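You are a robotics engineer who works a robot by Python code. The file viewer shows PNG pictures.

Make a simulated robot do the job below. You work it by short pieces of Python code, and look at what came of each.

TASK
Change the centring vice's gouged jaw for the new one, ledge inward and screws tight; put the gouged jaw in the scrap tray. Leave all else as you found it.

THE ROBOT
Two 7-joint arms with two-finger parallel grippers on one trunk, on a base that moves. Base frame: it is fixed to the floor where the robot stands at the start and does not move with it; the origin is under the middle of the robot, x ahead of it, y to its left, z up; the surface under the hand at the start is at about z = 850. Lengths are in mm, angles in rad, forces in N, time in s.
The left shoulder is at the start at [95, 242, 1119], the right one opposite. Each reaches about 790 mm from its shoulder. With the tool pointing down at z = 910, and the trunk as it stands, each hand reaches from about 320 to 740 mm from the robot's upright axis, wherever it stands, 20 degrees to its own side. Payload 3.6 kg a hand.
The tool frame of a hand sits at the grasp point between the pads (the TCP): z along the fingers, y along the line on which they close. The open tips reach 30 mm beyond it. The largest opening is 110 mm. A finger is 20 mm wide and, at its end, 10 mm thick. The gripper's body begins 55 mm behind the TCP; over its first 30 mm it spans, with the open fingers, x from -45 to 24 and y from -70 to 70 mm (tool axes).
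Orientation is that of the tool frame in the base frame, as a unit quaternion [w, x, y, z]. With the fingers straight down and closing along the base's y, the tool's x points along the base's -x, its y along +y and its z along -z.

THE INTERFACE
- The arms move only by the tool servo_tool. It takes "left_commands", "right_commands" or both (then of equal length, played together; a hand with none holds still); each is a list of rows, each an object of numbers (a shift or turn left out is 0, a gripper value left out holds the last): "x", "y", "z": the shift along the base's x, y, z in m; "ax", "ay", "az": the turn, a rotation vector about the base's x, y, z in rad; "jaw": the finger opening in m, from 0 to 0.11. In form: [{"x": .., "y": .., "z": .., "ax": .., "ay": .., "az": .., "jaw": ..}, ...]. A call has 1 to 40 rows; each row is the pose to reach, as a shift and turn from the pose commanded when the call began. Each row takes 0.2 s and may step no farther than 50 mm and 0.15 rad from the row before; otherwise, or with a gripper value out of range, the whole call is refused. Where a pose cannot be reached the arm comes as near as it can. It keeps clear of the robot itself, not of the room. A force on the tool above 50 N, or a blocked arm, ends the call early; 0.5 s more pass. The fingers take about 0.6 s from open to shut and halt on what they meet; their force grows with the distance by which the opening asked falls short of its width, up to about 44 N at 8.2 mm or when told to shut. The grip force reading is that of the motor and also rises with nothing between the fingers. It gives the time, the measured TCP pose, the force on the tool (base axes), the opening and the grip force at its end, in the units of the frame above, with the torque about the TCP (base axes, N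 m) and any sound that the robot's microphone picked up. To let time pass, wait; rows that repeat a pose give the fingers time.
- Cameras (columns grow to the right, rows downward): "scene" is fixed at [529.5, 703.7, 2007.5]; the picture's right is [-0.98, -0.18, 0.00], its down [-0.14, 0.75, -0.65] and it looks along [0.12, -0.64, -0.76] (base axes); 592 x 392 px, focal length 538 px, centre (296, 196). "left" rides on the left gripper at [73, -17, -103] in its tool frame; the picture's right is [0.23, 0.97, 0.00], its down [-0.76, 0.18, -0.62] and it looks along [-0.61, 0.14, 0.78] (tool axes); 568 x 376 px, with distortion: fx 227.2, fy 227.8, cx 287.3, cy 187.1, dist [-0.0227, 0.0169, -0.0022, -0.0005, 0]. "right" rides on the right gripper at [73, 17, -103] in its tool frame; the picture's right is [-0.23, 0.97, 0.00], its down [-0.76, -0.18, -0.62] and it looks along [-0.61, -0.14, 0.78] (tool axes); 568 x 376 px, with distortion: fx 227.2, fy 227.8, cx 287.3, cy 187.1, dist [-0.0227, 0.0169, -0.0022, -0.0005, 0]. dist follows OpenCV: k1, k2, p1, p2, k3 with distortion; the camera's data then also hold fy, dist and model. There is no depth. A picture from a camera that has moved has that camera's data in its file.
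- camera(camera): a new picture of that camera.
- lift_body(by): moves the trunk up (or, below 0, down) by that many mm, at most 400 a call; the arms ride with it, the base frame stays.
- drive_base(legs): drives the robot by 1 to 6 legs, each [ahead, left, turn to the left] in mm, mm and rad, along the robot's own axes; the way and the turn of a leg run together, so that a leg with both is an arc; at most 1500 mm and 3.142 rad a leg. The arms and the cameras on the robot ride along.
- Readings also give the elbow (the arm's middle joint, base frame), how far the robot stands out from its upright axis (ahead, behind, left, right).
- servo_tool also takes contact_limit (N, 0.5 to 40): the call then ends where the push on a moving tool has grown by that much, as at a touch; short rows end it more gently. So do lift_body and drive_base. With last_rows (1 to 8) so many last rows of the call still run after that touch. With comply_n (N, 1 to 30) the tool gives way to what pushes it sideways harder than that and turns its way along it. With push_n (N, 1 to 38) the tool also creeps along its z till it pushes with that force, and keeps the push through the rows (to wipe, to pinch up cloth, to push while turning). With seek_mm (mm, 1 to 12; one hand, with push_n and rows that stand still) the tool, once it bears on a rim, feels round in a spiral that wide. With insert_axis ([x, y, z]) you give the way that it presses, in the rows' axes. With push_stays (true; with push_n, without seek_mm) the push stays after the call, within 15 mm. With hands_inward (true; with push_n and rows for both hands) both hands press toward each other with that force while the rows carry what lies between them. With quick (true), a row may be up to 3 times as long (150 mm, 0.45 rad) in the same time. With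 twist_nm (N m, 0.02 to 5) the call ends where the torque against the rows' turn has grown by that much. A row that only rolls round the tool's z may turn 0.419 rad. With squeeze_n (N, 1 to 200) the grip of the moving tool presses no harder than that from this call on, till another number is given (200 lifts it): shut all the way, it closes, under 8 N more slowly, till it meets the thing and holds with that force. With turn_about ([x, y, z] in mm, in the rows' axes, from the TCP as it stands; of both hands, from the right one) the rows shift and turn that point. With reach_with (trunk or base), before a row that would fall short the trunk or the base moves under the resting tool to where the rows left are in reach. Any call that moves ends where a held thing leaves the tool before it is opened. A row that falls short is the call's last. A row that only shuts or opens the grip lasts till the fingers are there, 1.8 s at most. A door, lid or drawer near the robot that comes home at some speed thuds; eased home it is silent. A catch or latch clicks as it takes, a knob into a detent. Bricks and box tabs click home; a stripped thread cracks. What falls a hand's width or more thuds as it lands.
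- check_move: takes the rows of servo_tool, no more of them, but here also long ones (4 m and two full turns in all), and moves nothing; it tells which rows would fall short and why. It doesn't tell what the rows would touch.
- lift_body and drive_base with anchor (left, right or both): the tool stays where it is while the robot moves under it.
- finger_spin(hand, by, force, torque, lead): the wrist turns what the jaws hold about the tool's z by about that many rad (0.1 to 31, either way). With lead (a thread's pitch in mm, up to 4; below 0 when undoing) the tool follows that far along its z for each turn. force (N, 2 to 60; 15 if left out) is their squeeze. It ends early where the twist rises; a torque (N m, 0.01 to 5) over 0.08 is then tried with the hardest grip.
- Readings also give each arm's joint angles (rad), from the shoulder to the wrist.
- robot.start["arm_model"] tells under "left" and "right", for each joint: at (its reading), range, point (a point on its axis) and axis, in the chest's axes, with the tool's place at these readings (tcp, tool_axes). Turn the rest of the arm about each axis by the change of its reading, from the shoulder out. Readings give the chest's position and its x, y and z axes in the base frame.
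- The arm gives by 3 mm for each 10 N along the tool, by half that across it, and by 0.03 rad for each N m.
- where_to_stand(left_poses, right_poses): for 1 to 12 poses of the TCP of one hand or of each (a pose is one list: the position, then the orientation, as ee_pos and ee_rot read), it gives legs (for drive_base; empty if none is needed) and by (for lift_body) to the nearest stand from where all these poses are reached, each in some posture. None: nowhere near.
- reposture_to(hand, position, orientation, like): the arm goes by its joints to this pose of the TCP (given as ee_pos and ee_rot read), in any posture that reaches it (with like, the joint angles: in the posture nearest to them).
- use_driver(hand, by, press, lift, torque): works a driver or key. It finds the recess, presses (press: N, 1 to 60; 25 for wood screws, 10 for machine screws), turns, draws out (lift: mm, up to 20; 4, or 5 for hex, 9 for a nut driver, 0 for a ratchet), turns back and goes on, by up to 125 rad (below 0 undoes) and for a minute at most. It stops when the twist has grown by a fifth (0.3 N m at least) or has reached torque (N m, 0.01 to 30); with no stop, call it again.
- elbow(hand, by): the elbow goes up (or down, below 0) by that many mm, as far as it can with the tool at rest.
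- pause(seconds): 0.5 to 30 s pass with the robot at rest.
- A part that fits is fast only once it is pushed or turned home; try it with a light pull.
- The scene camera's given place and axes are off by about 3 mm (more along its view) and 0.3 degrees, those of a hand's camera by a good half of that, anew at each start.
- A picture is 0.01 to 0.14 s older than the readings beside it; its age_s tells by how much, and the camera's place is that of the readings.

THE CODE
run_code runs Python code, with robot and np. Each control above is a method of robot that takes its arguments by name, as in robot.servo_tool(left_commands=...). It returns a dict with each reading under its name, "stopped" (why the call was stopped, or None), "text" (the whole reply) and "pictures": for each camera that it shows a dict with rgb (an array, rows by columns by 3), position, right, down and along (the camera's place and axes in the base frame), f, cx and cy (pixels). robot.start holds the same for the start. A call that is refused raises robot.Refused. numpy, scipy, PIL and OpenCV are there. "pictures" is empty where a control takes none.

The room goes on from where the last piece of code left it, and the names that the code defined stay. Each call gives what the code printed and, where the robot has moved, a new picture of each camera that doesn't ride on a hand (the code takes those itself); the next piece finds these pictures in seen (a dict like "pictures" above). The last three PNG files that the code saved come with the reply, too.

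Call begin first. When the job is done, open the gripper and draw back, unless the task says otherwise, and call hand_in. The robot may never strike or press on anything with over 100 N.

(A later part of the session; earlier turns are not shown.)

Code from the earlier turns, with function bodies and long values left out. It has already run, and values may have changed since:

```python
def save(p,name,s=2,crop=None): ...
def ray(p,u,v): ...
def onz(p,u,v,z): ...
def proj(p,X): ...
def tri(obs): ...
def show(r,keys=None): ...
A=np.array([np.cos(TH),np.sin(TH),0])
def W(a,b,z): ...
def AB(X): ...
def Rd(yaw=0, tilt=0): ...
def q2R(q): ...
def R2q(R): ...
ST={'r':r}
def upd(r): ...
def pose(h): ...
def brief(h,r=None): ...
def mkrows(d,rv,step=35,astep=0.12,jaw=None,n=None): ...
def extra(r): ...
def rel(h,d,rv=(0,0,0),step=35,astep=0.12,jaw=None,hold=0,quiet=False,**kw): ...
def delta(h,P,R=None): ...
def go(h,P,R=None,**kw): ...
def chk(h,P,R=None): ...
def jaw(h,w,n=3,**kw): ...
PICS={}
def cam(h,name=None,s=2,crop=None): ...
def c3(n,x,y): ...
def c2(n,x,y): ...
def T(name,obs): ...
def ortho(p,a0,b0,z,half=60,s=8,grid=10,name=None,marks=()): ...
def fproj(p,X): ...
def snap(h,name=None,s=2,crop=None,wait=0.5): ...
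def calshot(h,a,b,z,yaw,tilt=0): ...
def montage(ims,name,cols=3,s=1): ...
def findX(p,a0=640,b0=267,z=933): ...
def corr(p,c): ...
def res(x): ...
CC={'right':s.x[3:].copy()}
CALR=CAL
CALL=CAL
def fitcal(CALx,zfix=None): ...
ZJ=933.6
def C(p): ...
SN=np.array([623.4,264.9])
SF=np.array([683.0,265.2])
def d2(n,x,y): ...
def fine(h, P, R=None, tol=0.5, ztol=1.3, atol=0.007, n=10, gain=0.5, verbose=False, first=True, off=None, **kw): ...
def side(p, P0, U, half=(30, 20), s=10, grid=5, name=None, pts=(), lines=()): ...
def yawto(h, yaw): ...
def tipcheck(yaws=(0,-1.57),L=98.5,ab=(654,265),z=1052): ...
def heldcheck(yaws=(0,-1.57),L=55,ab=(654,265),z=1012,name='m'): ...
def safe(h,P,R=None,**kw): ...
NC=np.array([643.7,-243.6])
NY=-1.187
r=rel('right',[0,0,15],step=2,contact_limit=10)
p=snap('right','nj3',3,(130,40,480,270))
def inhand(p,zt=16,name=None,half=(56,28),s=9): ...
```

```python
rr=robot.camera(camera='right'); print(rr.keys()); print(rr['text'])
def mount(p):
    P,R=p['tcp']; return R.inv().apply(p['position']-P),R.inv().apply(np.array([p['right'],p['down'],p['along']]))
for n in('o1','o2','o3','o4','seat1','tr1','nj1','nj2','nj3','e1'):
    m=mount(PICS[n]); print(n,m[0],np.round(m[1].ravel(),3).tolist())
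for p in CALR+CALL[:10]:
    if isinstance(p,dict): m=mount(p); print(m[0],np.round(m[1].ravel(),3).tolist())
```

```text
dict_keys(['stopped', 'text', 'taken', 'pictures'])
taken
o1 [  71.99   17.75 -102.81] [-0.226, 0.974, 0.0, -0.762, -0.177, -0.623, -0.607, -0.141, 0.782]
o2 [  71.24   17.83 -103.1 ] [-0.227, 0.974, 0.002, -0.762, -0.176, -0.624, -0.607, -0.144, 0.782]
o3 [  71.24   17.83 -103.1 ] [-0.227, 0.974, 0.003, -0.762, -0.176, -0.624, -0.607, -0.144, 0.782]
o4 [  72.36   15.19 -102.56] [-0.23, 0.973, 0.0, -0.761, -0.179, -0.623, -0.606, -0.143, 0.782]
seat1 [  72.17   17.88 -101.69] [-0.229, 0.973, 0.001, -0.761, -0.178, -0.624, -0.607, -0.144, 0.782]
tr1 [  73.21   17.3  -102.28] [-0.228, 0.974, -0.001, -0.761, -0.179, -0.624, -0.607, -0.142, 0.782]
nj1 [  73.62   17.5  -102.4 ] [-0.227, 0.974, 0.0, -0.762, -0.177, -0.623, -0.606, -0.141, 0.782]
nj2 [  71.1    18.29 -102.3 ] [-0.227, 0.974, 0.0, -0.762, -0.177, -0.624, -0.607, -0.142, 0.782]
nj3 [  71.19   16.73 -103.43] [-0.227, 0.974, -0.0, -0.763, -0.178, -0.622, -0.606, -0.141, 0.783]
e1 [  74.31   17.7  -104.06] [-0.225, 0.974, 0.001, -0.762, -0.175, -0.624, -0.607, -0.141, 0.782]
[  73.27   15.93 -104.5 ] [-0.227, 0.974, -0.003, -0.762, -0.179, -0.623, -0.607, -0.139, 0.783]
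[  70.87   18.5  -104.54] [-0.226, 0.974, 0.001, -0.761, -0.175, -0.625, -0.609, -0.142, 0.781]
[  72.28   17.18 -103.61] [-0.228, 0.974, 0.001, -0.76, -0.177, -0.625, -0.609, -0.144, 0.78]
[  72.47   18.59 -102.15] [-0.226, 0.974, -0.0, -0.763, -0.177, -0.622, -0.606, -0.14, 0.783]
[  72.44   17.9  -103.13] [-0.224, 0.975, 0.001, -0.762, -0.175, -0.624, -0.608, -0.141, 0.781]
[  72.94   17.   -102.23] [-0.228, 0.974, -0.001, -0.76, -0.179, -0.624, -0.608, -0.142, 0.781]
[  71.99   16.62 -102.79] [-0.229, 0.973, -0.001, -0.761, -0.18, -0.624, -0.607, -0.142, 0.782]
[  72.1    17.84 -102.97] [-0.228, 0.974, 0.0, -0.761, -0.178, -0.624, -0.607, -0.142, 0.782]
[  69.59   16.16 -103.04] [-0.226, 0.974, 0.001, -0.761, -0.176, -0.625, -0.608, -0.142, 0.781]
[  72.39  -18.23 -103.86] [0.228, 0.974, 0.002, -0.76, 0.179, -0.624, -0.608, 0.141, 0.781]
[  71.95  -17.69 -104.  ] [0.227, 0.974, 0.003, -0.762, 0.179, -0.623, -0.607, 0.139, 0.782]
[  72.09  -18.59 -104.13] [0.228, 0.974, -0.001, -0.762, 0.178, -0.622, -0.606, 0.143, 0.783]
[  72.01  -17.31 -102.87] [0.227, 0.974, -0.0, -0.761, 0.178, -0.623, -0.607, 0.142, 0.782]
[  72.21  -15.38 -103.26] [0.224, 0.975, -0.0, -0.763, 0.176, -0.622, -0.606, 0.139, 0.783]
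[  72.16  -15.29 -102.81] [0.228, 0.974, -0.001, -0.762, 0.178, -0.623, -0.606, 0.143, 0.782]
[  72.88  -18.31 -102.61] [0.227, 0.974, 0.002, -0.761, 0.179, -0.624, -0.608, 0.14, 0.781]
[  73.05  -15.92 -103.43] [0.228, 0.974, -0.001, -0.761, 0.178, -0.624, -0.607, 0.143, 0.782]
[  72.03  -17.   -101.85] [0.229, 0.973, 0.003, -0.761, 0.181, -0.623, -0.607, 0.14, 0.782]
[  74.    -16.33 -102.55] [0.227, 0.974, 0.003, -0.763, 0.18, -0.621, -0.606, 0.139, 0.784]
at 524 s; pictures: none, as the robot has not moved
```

```python
MT={}
for h,L in(('right',CALR),('left',CALL)):
    L=[p for p in L if isinstance(p,dict)]
    m=[mount(p) for p in L]; ax=np.mean([x[1] for x in m],0); U,_,Vt=np.linalg.svd(ax)
    MT[h]=(np.array([72.3,17.2 if h=='right' else -17.2,-103.1]),U@Vt)
def viaTCP(p,w=1.0):
    q=dict(p);P,R=p['tcp'];t,ax=MT[p['hand']]
    q['position']=w*(P+R.apply(t))+(1-w)*p['position']
    a=w*R.apply(ax)+(1-w)*np.array([p['right'],p['down'],p['along']])
    q['right'],q['down'],q['along']=a
    return q
for h,L in(('right',CALR),('left',CALL)):
    L=[p for p in L if isinstance(p,dict)]
    for w in(0,0.5,1):
        print(h,w); fitcal([viaTCP(p,w) for p in L],ZJ+0.2)
```

```text
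right 0
[639.42 264.9  933.87] [-2.3  -0.95  1.49] [ 3.09  1.76 -4.17]
[[ 1.06 -0.37  0.51 -1.11 -0.12  0.38 -0.39 -0.65  0.74]
 [ 0.36 -0.76 -0.17  0.64 -0.18  0.93 -0.59  0.62 -1.21]]
right 0.5
[639.35 264.68 933.83] [-2.02 -0.91  0.04] [ 0.34  0.17 -2.21]
[[-0.09  0.01  0.16 -0.41  0.26  0.47 -0.62 -0.14  0.31]
 [-0.09 -0.11  0.14 -0.04 -0.16  0.49 -0.26  0.17 -0.18]]
right 1
[639.26 264.47 933.78] [-1.78 -0.83 -1.55] [-2.35 -1.22 -0.24]
[[-1.23  0.36 -0.15  0.28  0.63  0.59 -0.84  0.36 -0.14]
 [-0.54  0.49  0.47 -0.71 -0.14  0.05  0.08 -0.27  0.84]]
left 0
[639.36 263.97 933.83] [ 0.8  -0.53  0.4 ] [-2.23  3.12  3.05]
[[ 0.5   0.04  0.64 -0.14 -1.16 -0.49  0.78  0.28 -0.33  0.16]
 [-0.13 -0.04  1.   -0.32 -0.62  0.48  0.24 -0.52 -0.07  0.15]]
left 0.5
[638.86 264.08 933.79] [ 1.34 -0.1  -0.51] [-0.24  0.35  3.27]
[[-0.17 -0.2   0.25  0.29 -0.3   0.35 -0.28  0.64 -0.76  0.29]
 [-0.33 -0.08  0.81  0.07 -0.81  0.72 -0.06 -0.14  0.3  -0.47]]
left 1
[638.36 264.19 933.74] [ 1.87  0.35 -1.54] [ 1.69 -2.38  3.5 ]
[[-0.83 -0.41 -0.17  0.7   0.56  1.17 -1.31  0.98 -1.17  0.4 ]
 [-0.54 -0.16  0.63  0.47 -1.    0.97 -0.35  0.25  0.67 -1.1 ]]
at 524 s; pictures: none, as the robot has not moved
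```

```python
for h,L in(('right',CALR),('left',CALL)):
    CC[h]=fitcal([viaTCP(p,0.5) for p in L if isinstance(p,dict)],ZJ+0.2)[3:].copy()
def C(p,w=0.5): return corr(viaTCP(p,w),CC[p['hand']])
def tcp2(p):
    # TCP as the mean of its reading and the one that the camera's place implies
    P,R=p['tcp'];t,ax=MT[p['hand']]
    return 0.5*(P+p['position']-R.apply(t)),R
def inhand(p,zt=16,name=None,half=(56,28),s=9):
    q=dict(C(p,1)); P,R=p['tcp']; M=Rd()*R.inv()
    q['position']=M.apply(q['position']-P)
    for k in('right','down','along'): q[k]=M.apply(q[k])
    return ortho(q,0,0,-zt,half=half,s=s,grid=5,name=name)
montage([inhand(PICS[n]) for n in('o3','o4','nj3')],'m',3)
print('old tcp',AB(tcp2(PICS['o3'])[0]))
safe('right',W(640,-130,1030),Rd(-0.3),quiet=True)
r=upd(robot.drive_base(legs=[[30,300,0]])); brief('right'); brief('left'); extra(r); print(r['robot x, y, heading'],r['stands out'])
```

```text
[639.35 264.68 933.83] [-2.02 -0.91  0.04] [ 0.34  0.17 -2.21]
[[-0.09  0.01  0.16 -0.41  0.26  0.47 -0.62 -0.14  0.31]
 [-0.09 -0.11  0.14 -0.04 -0.16  0.49 -0.26  0.17 -0.18]]
[638.86 264.08 933.79] [ 1.34 -0.1  -0.51] [-0.24  0.35  3.27]
[[-0.17 -0.2   0.25  0.29 -0.3   0.35 -0.28  0.64 -0.76  0.29]
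 [-0.33 -0.08  0.81  0.07 -0.81  0.72 -0.06 -0.14  0.3  -0.47]]
old tcp [653.25 269.28 949.6 ]
right t 528.2 abz [ 672.54  172.52 1030.6 ] rot [0.002, 0.002, -0.303] F [ 0.52 -0.42 -2.8 ] T [-0.02  0.   -0.01] gap 34.3 gf 44.0 stop: None
left t 528.2 abz [ 651.43  481.63 1059.7 ] rot [-0.003, -0.003, 0.002] F [-0.09 -0.04 -0.1 ] T [-0.01  0.    0.  ] gap 11.3 gf 44.4 stop: None
[302.4, 220.2, -0.426] [546.0, 284.0, 476.0, 469.0]
at 528 s; pictures: scene, m.png
```

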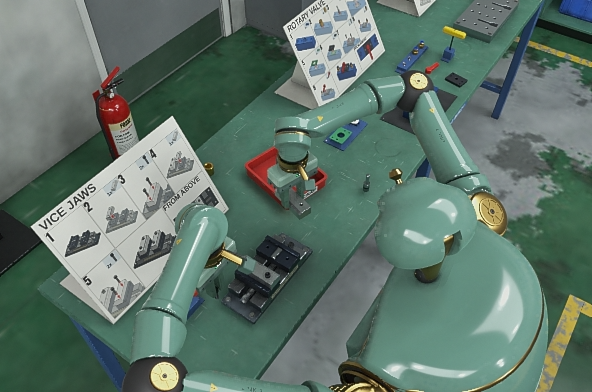

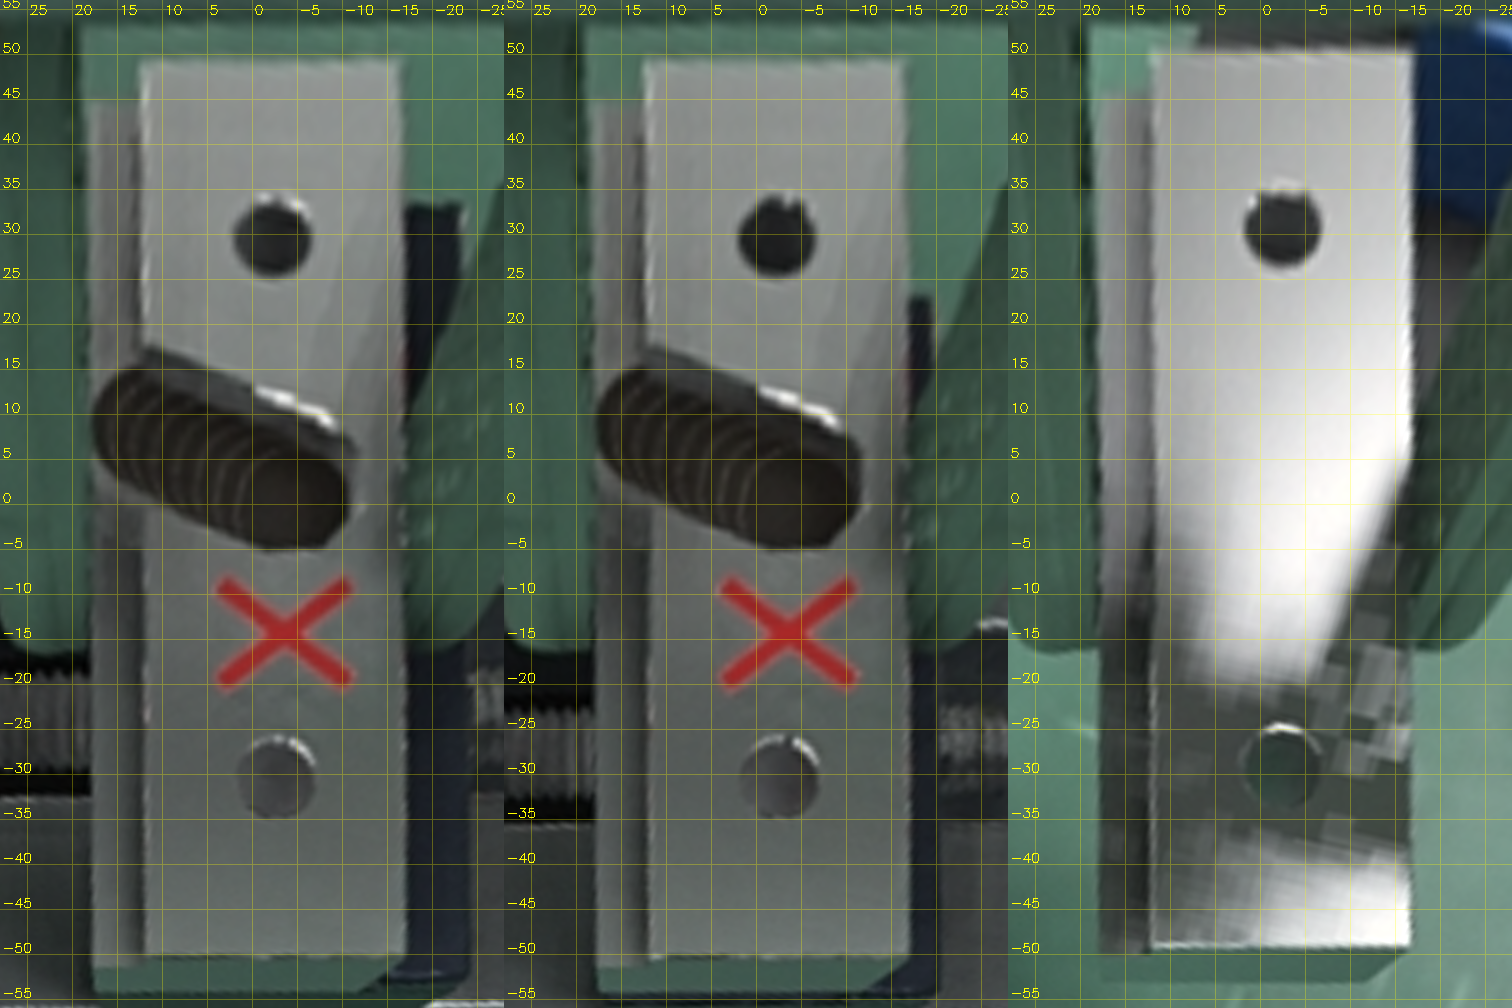

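```python
JT=np.array([652.2,269.2])
safe('right',W(JT[0],JT[1]+2,1010),Rd(0.006),quiet=True)
safe('right',W(JT[0],JT[1]+2,966),Rd(0.006),step=8,contact_limit=5)
p=snap('right','pl1',3,(130,40,480,270)); print(AB(tcp2(p)[0]))
montage([ortho(C(PICS[n]),654,340,ZJ+8,half=(55,22),s=9,grid=5) for n in('o3','o4','pl1')],'m',3)
```

```text
right t 532.2 abz [652.15 270.69 963.6 ] rot [0.003, 0.003, 0.006] F [ 0.94  0.1  -2.5 ] T [0.   0.04 0.  ] gap 34.3 gf 44.0 stop: None
  >> right joints allow a turn about the tool's z of: [5.76, -0.698]
[652.17 271.79 963.17]
at 533 s; pictures: scene, pl1.png, m.png
```

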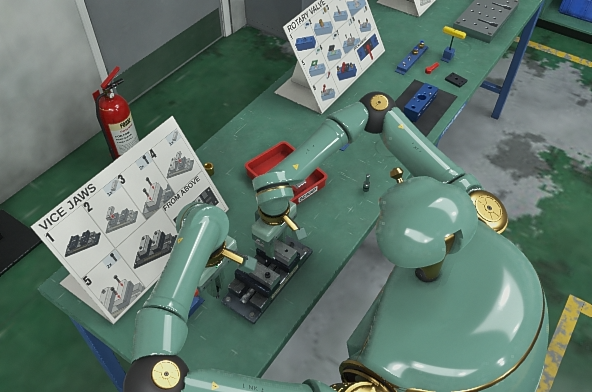

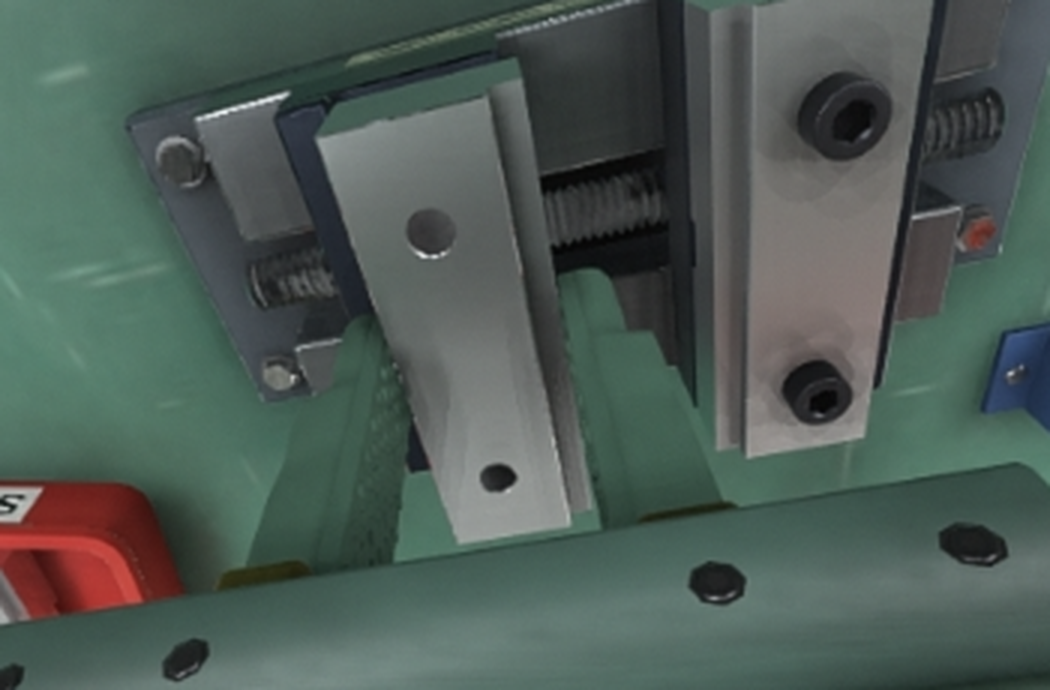

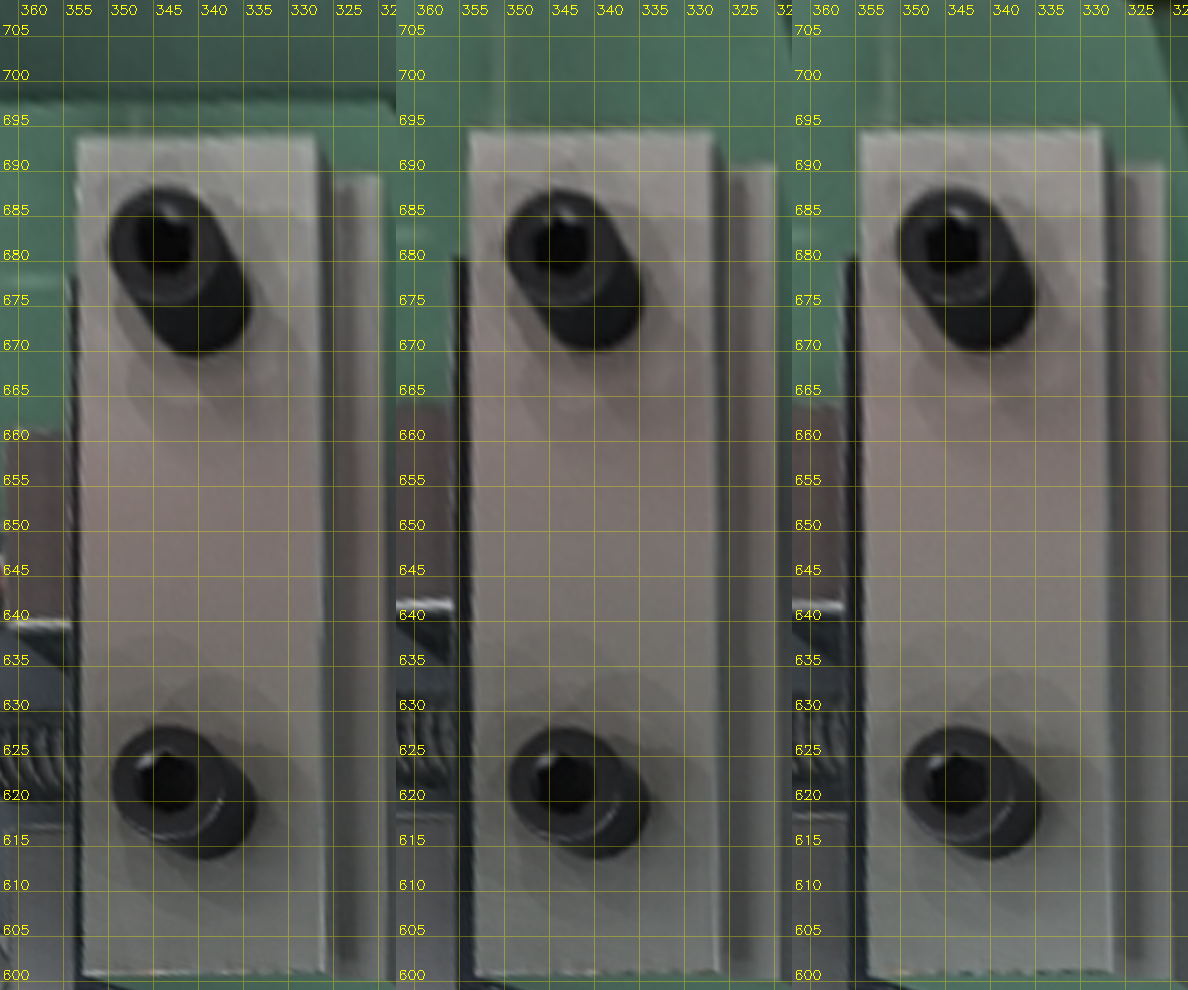

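```python
r=rel('right',[0,0,-17],step=1,contact_limit=5)
p=snap('right','pl2',3,(130,40,480,270)); brief('right'); print(AB(tcp2(p)[0]))
```

```text
right t 535.6 abz [650.09 271.84 953.5 ] rot [0.002, 0.0, 0.006] F [ 0.55  0.25 -1.2 ] T [ 0.01  0.02 -0.01] gap 34.3 gf 44.0 stop: stopped in row 12 (right hand): the force on the tool changed by as much as was asked; the commanded pose now lies on the row's line, as far along as the tool got
  >> right joints allow a turn about the tool's z of: [5.76, -0.698] | stopped in row 12 (right hand): the force on the tool changed by as much as was asked; the commanded pose now lies on the row's line, as far along as the tool got
right t 536.1 abz [650.13 271.75 953.8 ] rot [0.002, 0.0, 0.006] F [-0.21  0.46 -1.8 ] T [-0.03 -0.03 -0.02] gap 34.3 gf 43.8 stop: None
[650.66 272.51 953.47]
at 536 s; pictures: scene, pl2.png
```

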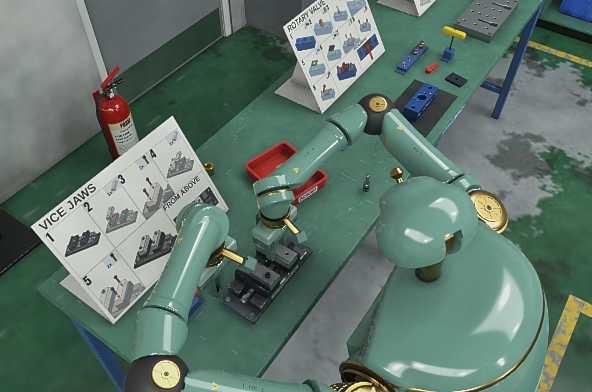

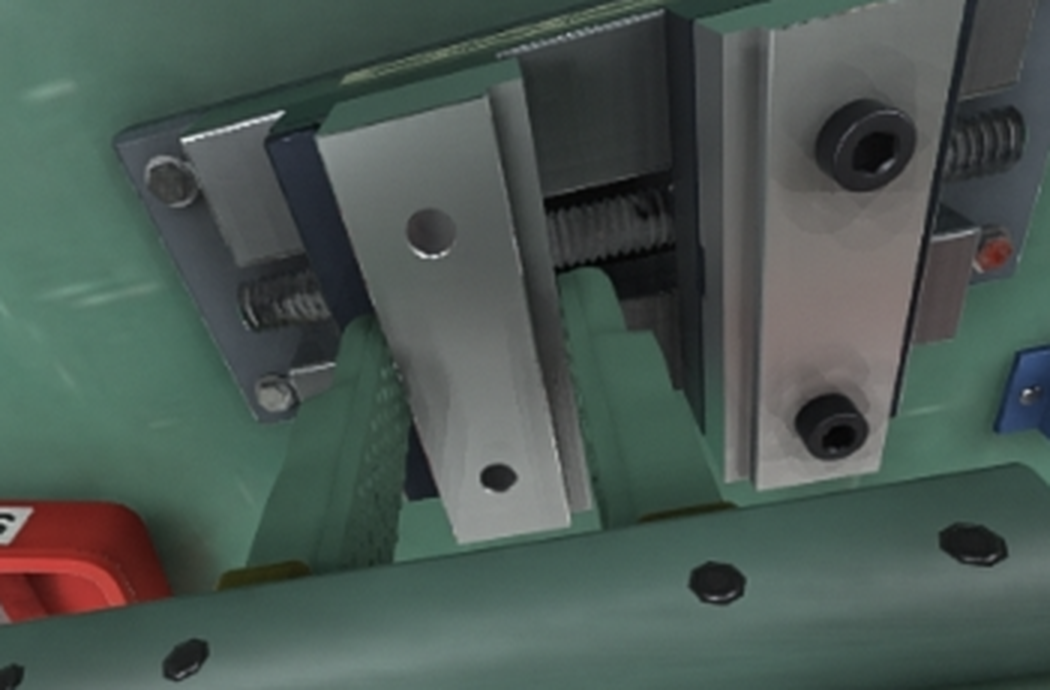

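```python
rel('right',W(0,0,-0.8),hold=2)
for i in range(5):
    r=rel('right',W(0.5,0,0),hold=2)
    if pose('right')[0][2]<952.4 and ST['r']['right_contact_force'][2]<-0.8: break
```

```text
right t 536.7 abz [649.   272.55 954.  ] rot [0.002, 0.0, 0.006] F [ 0.16 -0.59  0.9 ] T [-0.01 -0.04 -0.01] gap 34.3 gf 43.8 stop: None
  >> right joints allow a turn about the tool's z of: [5.76, -0.698]
right t 537.9 abz [649.58 272.48 954.  ] rot [0.002, 0.0, 0.006] F [-0.07  0.63  1.  ] T [ 0.01 -0.04  0.05] gap 34.3 gf 44.2 stop: None
  >> right joints allow a turn about the tool's z of: [5.76, -0.698]
right t 538.8 abz [651.22 272.02 954.4 ] rot [0.002, 0.0, 0.006] F [ 0.44 -0.24 -0.5 ] T [ 0.01  0.   -0.01] gap 34.3 gf 44.0 stop: None
  >> right joints allow a turn about the tool's z of: [5.76, -0.698]
right t 539.5 abz [653.26 271.63 952.9 ] rot [0.003, 0.003, 0.006] F [ 0.76  0.02 -1.9 ] T [-0.05 -0.01 -0.04] gap 34.3 gf 44.0 stop: None
  >> right joints allow a turn about the tool's z of: [5.76, -0.698]
right t 540.2 abz [653.31 271.76 953.  ] rot [0.003, 0.003, 0.006] F [ 0.47 -0.55 -2.1 ] T [-0.   -0.01  0.01] gap 34.3 gf 43.3 stop: None
  >> right joints allow a turn about the tool's z of: [5.76, -0.698]
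right t 540.9 abz [653.47 271.18 952.6 ] rot [0.003, 0.003, 0.006] F [-0.05 -0.13 -1.8 ] T [-0.01  0.    0.01] gap 34.3 gf 43.9 stop: None
  >> right joints allow a turn about the tool's z of: [5.76, -0.698]
at 541 s; pictures: scene
```

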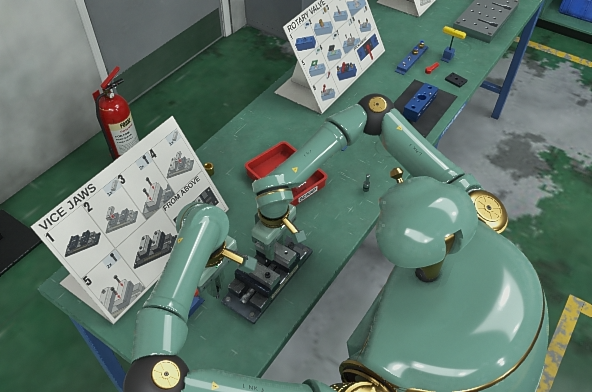

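```python
r=rel('right',W(-0.3,0,-5),step=0.7,contact_limit=6)
p=snap('right','pl3',3,(130,40,480,270)); brief('right'); print(AB(tcp2(p)[0]))
```

```text
right t 542.7 abz [651.7  270.48 950.2 ] rot [0.002, 0.0, 0.006] F [-1.59  0.6   0.3 ] T [-0.04 -0.03  0.04] gap 34.3 gf 44.0 stop: None
  >> right joints allow a turn about the tool's z of: [5.76, -0.698]
right t 543.2 abz [651.7  270.48 950.2 ] rot [0.002, 0.0, 0.006] F [-2.45 -0.89  1.7 ] T [-0.03 -0.03  0.02] gap 34.3 gf 44.2 stop: None
[652.01 270.87 950.37]
at 543 s; pictures: scene, pl3.png
```

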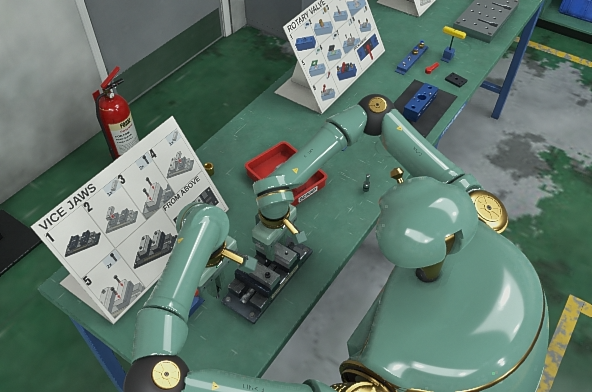

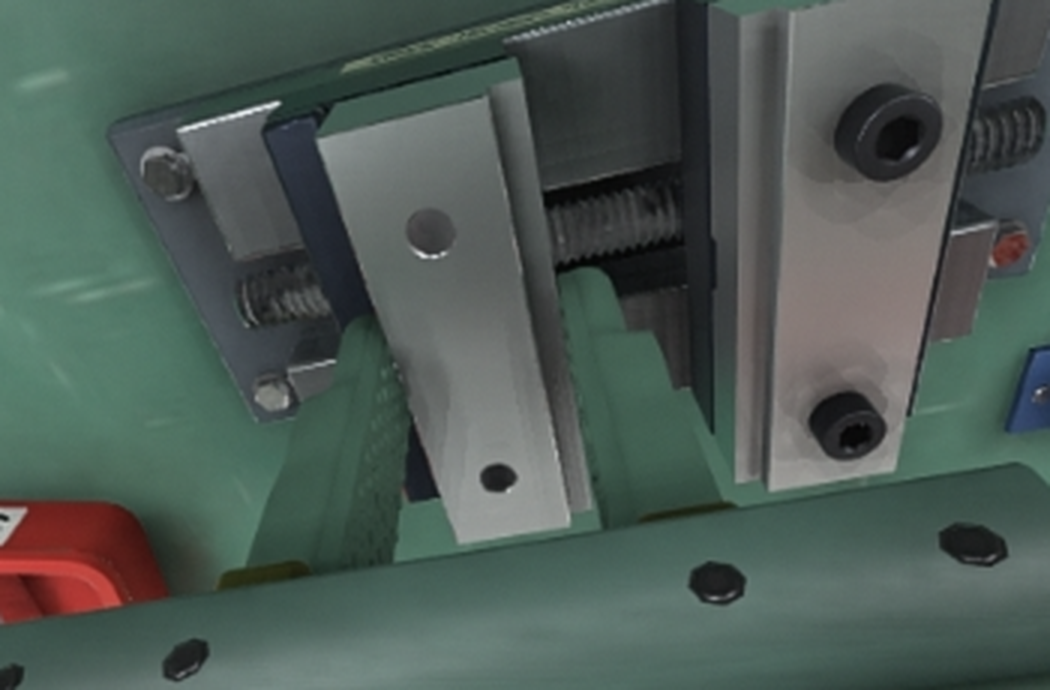

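```python
rel('right',W(-0.3,0,0),hold=1,quiet=True)
for i in range(10):
    r=rel('right',W(0,-0.5,0),hold=2,quiet=True); brief('right')
    if AB(r['right_contact_force'])[1]>6: break
p=snap('right','pl4',3,(130,40,480,270)); brief('right'); print(AB(tcp2(p)[0]))
```

```text
right t 544.4 abz [651.3  270.63 949.9 ] rot [-0.001, -0.006, 0.006] F [-0.07  0.63  2.3 ] T [-0.   -0.17  0.04] gap 34.3 gf 43.9 stop: None
right t 545.1 abz [651.25 270.5  949.9 ] rot [-0.0, -0.008, 0.008] F [-1.    0.75  0.1 ] T [ 0.   -0.12  0.02] gap 34.3 gf 43.6 stop: None
right t 545.8 abz [652.25 269.74 949.6 ] rot [0.001, -0.006, 0.006] F [-0.8   0.07  1.1 ] T [-0.01 -0.12  0.08] gap 34.3 gf 44.1 stop: None
right t 546.5 abz [652.25 269.74 949.6 ] rot [0.001, -0.006, 0.006] F [-0.77  0.97  1.7 ] T [ 0.01 -0.13  0.03] gap 34.3 gf 44.5 stop: None
right t 547.2 abz [653.72 268.21 949.8 ] rot [0.001, -0.004, 0.008] F [-1.41  0.68  1.8 ] T [ 0.06 -0.11  0.08] gap 34.3 gf 44.0 stop: None
right t 547.9 abz [653.72 268.21 949.8 ] rot [0.001, -0.004, 0.008] F [-0.6   1.81  1.7 ] T [ 0.03 -0.11  0.08] gap 34.3 gf 44.0 stop: None
right t 548.6 abz [653.24 267.34 949.9 ] rot [0.003, -0.003, 0.008] F [-1.03  3.71  1.8 ] T [ 0.06 -0.06  0.11] gap 34.3 gf 44.2 stop: None
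right t 549.3 abz [653.24 267.34 949.9 ] rot [0.003, -0.003, 0.008] F [-0.75  3.83  1.8 ] T [ 0.04 -0.11  0.04] gap 34.3 gf 44.0 stop: None
right t 550.0 abz [653.24 267.34 949.9 ] rot [0.003, -0.003, 0.008] F [-1.37  3.    0.7 ] T [ 0.08 -0.14  0.07] gap 34.3 gf 44.2 stop: None
right t 550.7 abz [653.28 267.25 949.9 ] rot [0.005, -0.005, 0.008] F [-2.48  5.68  1.3 ] T [ 0.12 -0.05  0.03] gap 34.3 gf 43.9 stop: None
right t 551.2 abz [653.28 267.25 949.9 ] rot [0.005, -0.005, 0.008] F [-2.27  6.44  0.6 ] T [ 0.14 -0.09  0.03] gap 34.3 gf 44.4 stop: None
[652.88 267.2  949.84]
at 551 s; pictures: scene, pl4.png
```

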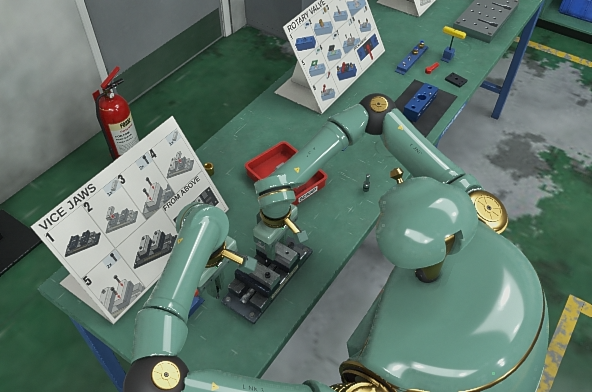

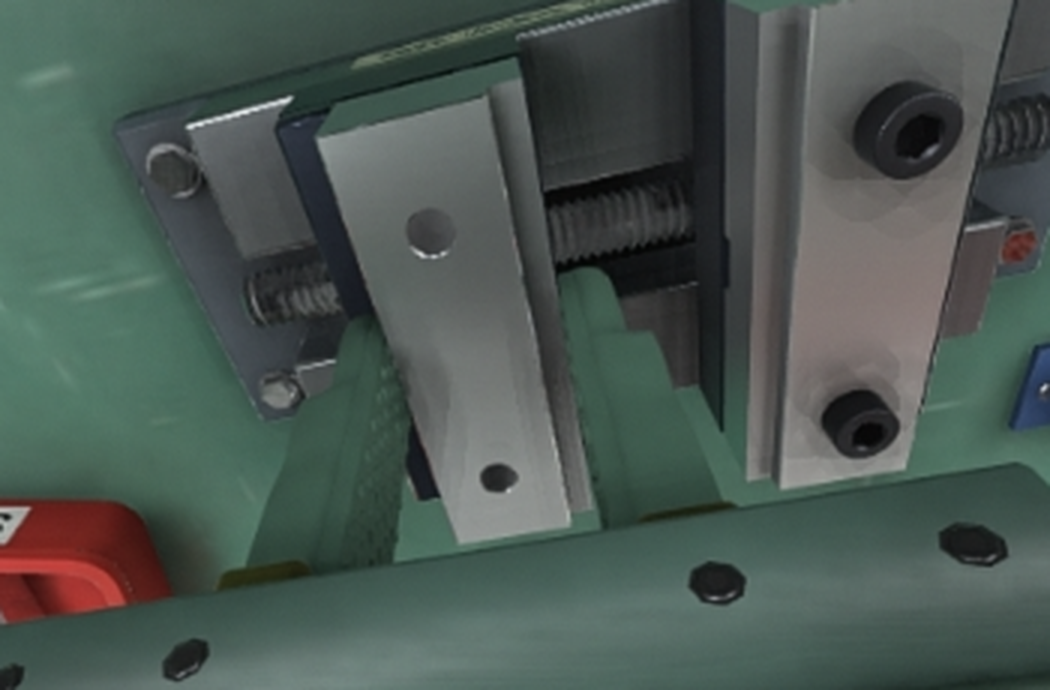

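```python
rel('right',W(-0.3,0.6,0),hold=1)
jaw('right',52,n=3)
rel('right',[0,0,30],step=5,contact_limit=5)
p=snap('right','pl5',3,(130,20,480,250))
go('right',W(690,250,985),Rd(0),quiet=True); snap('right','pl6',0)
montage([ortho(C(PICS[n]),653,268,ZJ,half=(56,30),s=9,grid=5,marks=[(*SN,4.5),(*SF,4.5)]) for n in('o1','pl5','pl6')],'m',3)
```

```text
right t 551.7 abz [653.28 267.25 949.9 ] rot [0.005, -0.005, 0.008] F [-2.63  5.29  0.4 ] T [ 0.1  -0.11  0.02] gap 34.3 gf 43.9 stop: None
  >> right joints allow a turn about the tool's z of: [5.76, -0.698]
right t 553.5 abz [653.01 267.34 949.8 ] rot [0.005, -0.005, 0.008] F [ 0.38  0.61 -0.6 ] T [-0.   -0.01 -0.01] gap 52.6 gf 0.1 stop: None
  >> right joints allow a turn about the tool's z of: [5.76, -0.698]
right t 555.1 abz [652.51 264.59 979.2 ] rot [-0.005, -0.003, 0.008] F [-0.78 -0.46  0.2 ] T [-0.03 -0.01 -0.01] gap 52.6 gf 0.1 stop: None
  >> right joints allow a turn about the tool's z of: [5.76, -0.698]
at 557 s; pictures: scene, pl5.png, m.png
```

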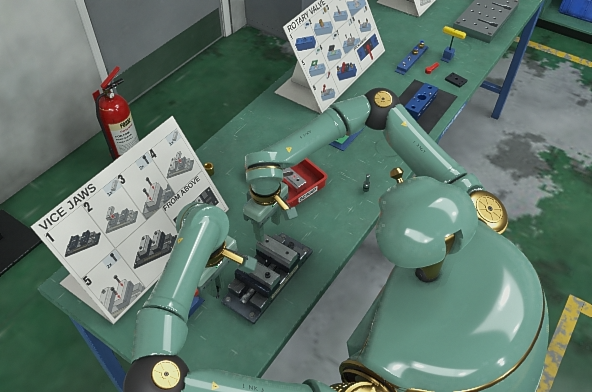

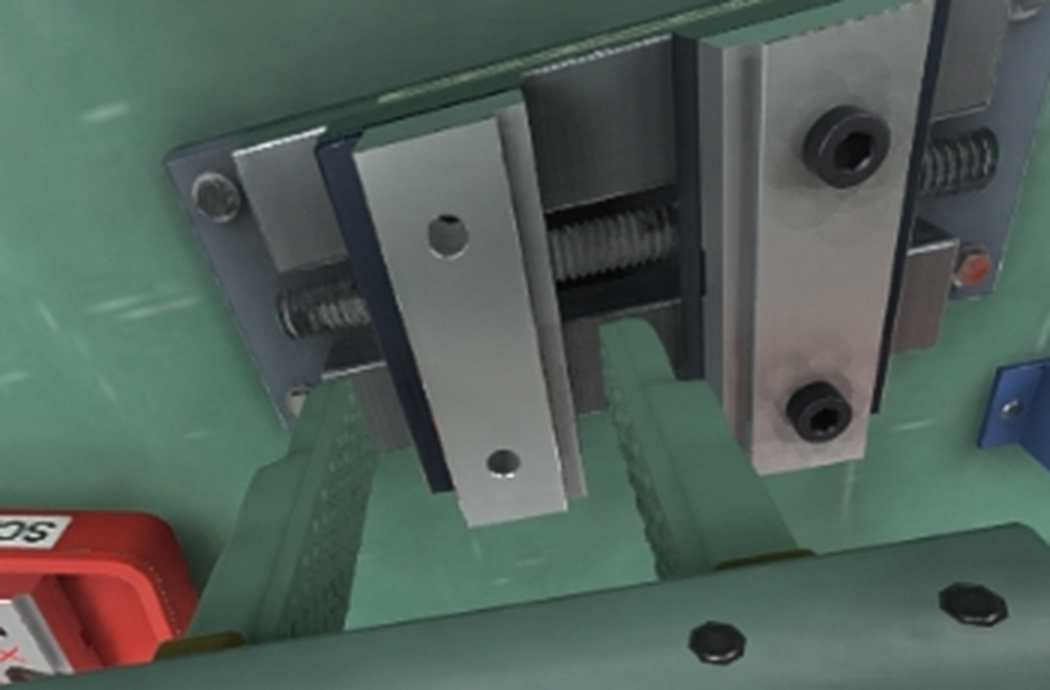

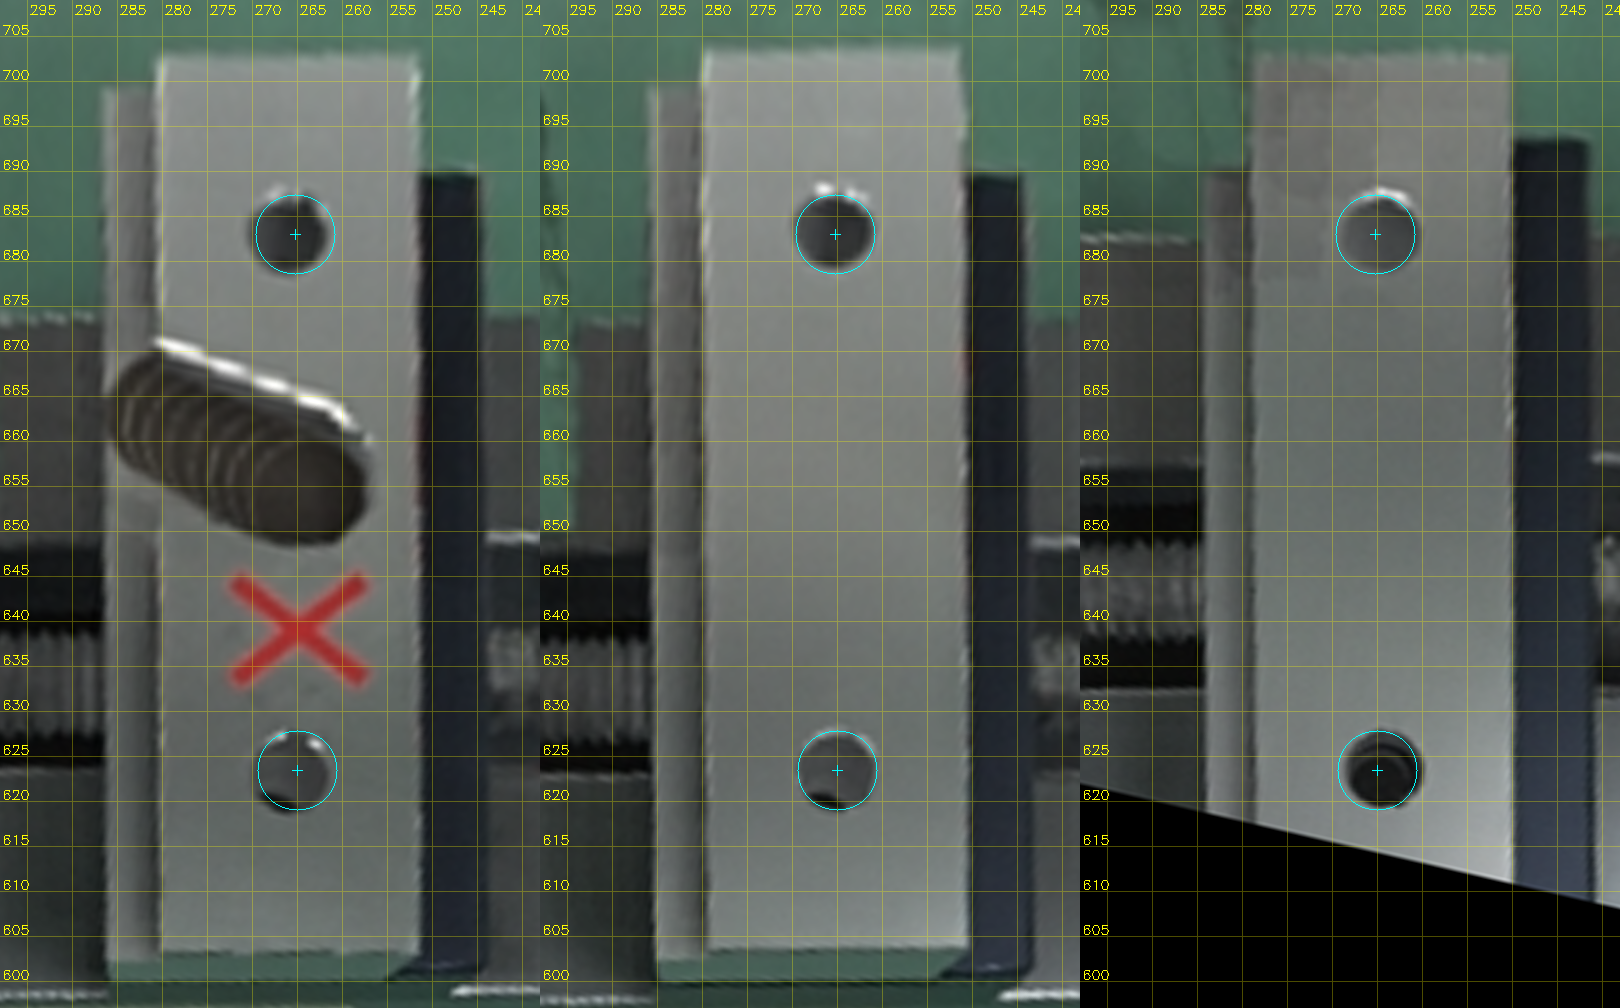

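```python
safe('right',W(670,230,1040),Rd(0),quiet=True)
safe('right',W(640,100,1050),Rd(-0.3),quiet=True,jaw=110)
rel('right',[0,0,0],[0,0,-4.41],astep=0.3)
safe('right',W(645,100,1020),Rd(1.57,-0.6),quiet=True)
safe('right',W(650,155,985),Rd(1.57,-0.6),contact_limit=5)
safe('left',W(*SF,1050),Rd(0),quiet=True)
def stillcheck(tgt,L=62,name='m'):
    pl=snap('left'); pr=snap('right',wait=0); P,R=tcp2(pl); tip=P+R.apply([0,0,L]); print('tip',AB(tip),'rot',AB((R*Rd().inv()).as_rotvec())*1000)
    a=side(C(pr),W(*tgt,940),A,half=(20,20),s=14,pts=[tip,W(*tgt,ZJ)])
    b=ortho(C(pl),*tgt,ZJ,half=(20,20),s=14,grid=5,marks=[(*tgt,4.5)])
    c=ortho(C(pl),*tgt,tip[2],half=(20,20),s=14,grid=5,marks=[(*AB(tip)[:2],3.5)])
    montage([a,b,c],name,3); return pl,pr
safe('left',W(*SF,ZJ+62+8),Rd(0),step=10,contact_limit=4)
stillcheck(SF);
```

```text
right t 562.3 abz [ 639.74  100.68 1048.  ] rot [-0.004, -0.001, 1.568] F [-0.9   1.02  0.1 ] T [-0.03 -0.01  0.01] gap 110.1 gf 0.1 stop: None
  >> right joints allow a turn about the tool's z of: [1.571, -5.061]
right t 567.0 abz [648.   153.77 983.4 ] rot [0.47, -0.471, 1.519] F [ 0.72  0.11 -0.3 ] T [-0.    0.01  0.02] gap 110.1 gf 0.1 stop: None
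  >> right joints allow a turn about the tool's z of: [0.873, -5.061]
left t 571.1 abz [ 681.06  265.82 1003.9 ] rot [-0.002, -0.002, 0.002] F [ 0.07  0.8  -0.4 ] T [-0.01 -0.04 -0.03] gap 11.3 gf 44.1 stop: None
  >> left joints allow a turn about the tool's z of: [5.411, -1.571]
tip [681.08 265.55 942.47] rot [-1.53 -2.38  1.6 ]
at 572 s; pictures: scene, m.png
```

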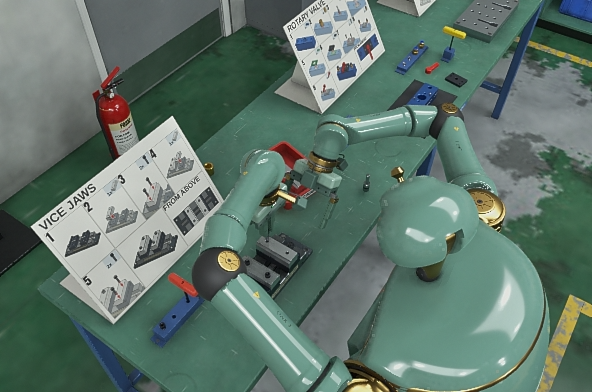

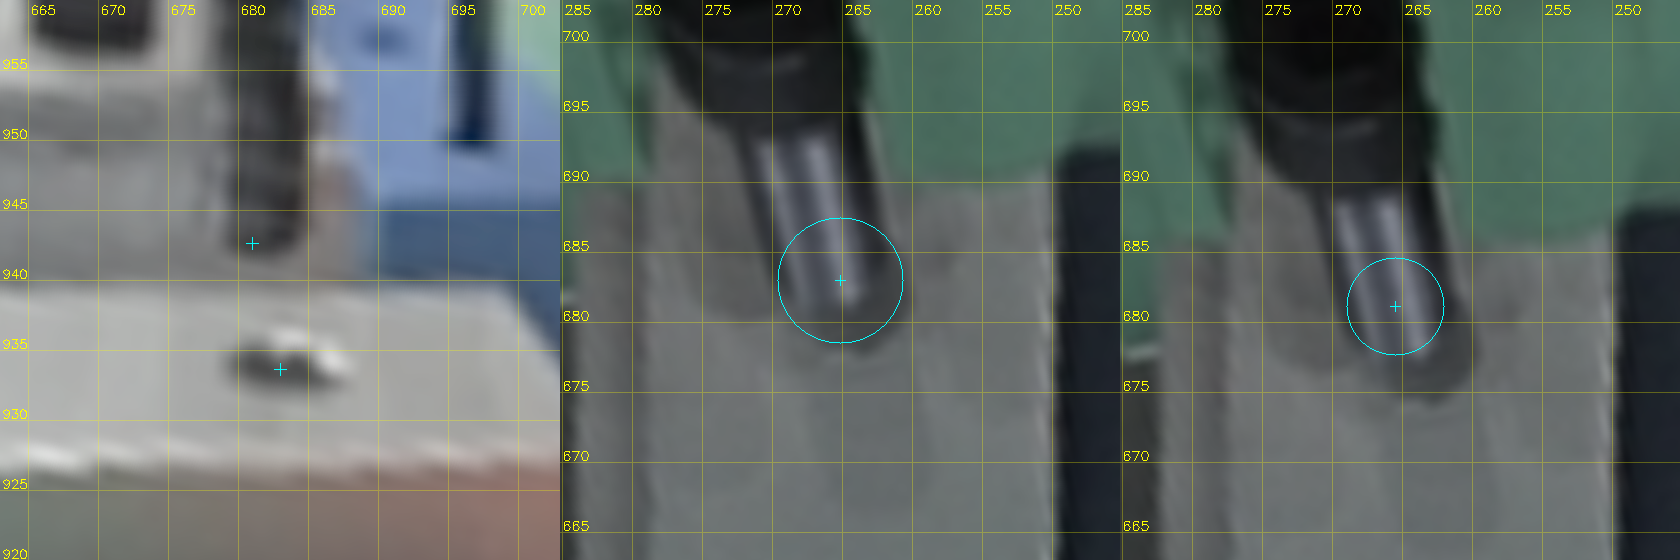

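```python
rel('left',W(2.0,-0.9,-6),step=2,hold=1)
stillcheck(SF);
```

```text
left t 572.8 abz [683.32 264.   997.7 ] rot [-0.001, -0.004, 0.002] F [-0.23  0.99  0.4 ] T [ 0.01 -0.02 -0.01] gap 11.3 gf 44.2 stop: None
  >> left joints allow a turn about the tool's z of: [5.411, -1.571]
tip [683.83 263.73 935.87] rot [-1.53 -2.38  1.6 ]
at 573 s; pictures: scene, m.png
```

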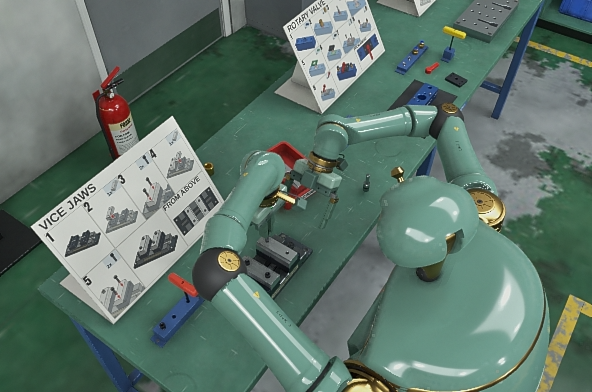

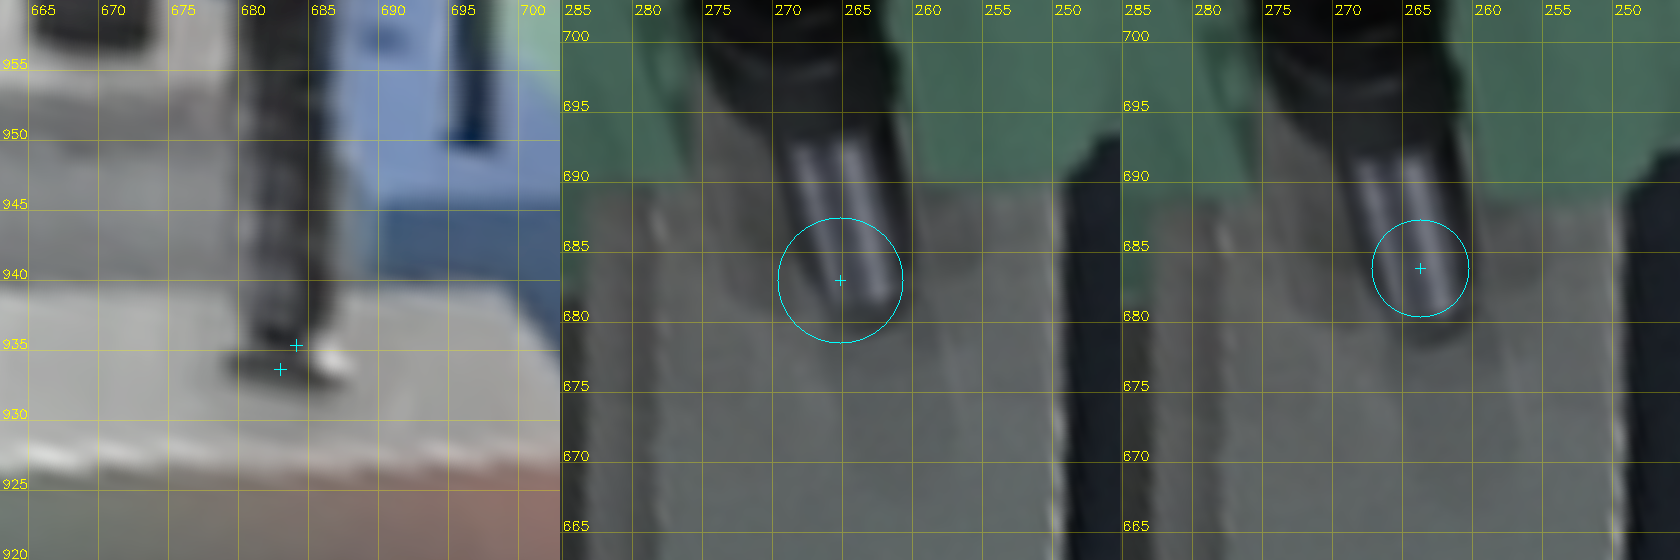

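```python
r=rel('left',W(0,0.3,-28),step=1,contact_limit=4)
upd(robot.pause(seconds=0.5)); brief('left')
```

```text
left t 579.8 abz [683.13 266.11 971.7 ] rot [0.001, 0.004, 0.002] F [-1.48  4.71  0.  ] T [ 0.1   0.08 -0.01] gap 11.3 gf 44.2 stop: stopped in row 29 (left hand): the force on the tool changed by as much as was asked; the commanded pose now lies on the row's line, as far along as the tool got
  >> left joints allow a turn about the tool's z of: [5.411, -1.571] | stopped in row 29 (left hand): the force on the tool changed by as much as was asked; the commanded pose now lies on the row's line, as far along as the tool got
left t 580.3 abz [683.13 266.11 971.7 ] rot [0.001, 0.004, 0.002] F [-1.35  4.66  0.7 ] T [ 0.06  0.01 -0.03] gap 11.3 gf 43.6 stop: None
at 580 s; pictures: scene
```

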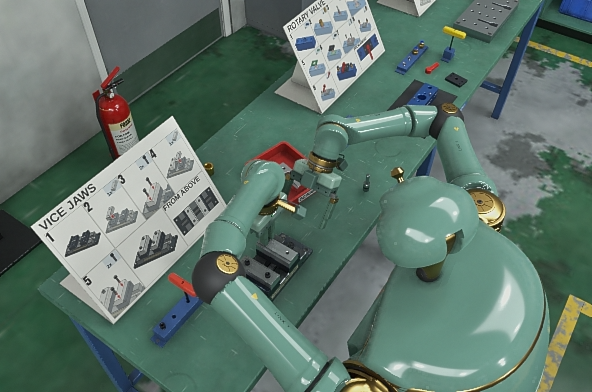

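```python
rel('left',W(-0.3,1.0,0),hold=2)
rel('left',W(0,0,-0.7),hold=2)
r=upd(robot.finger_spin(hand='left',by=12,force=15,lead=1.25)); brief('left'); extra(r)
p0=snap('right');side(C(p0),W(*SF,945),A,half=(25,30),s=12,name='m');
```

```text
left t 581.0 abz [683.13 266.11 971.7 ] rot [0.002, 0.002, 0.002] F [-0.14  2.24 -1.  ] T [ 0.11  0.01 -0.02] gap 11.3 gf 44.5 stop: None
  >> left joints allow a turn about the tool's z of: [5.411, -1.571]
left t 581.7 abz [683.04 266.06 971.6 ] rot [0.002, 0.002, 0.002] F [-0.63  4.77  3.6 ] T [0.12 0.03 0.01] gap 11.3 gf 43.8 stop: None
  >> left joints allow a turn about the tool's z of: [5.411, -1.571]
left t 617.1 abz [682.49 265.59 969.3 ] rot [-0.014, -0.0, -2.582] F [0.78 0.46 0.8 ] T [ 0.    0.01 -0.02] gap 19.9 gf 0.1 stop: None
  >> fingers rolled: 12.008 | strokes: 5
at 618 s; pictures: scene, m.png
```

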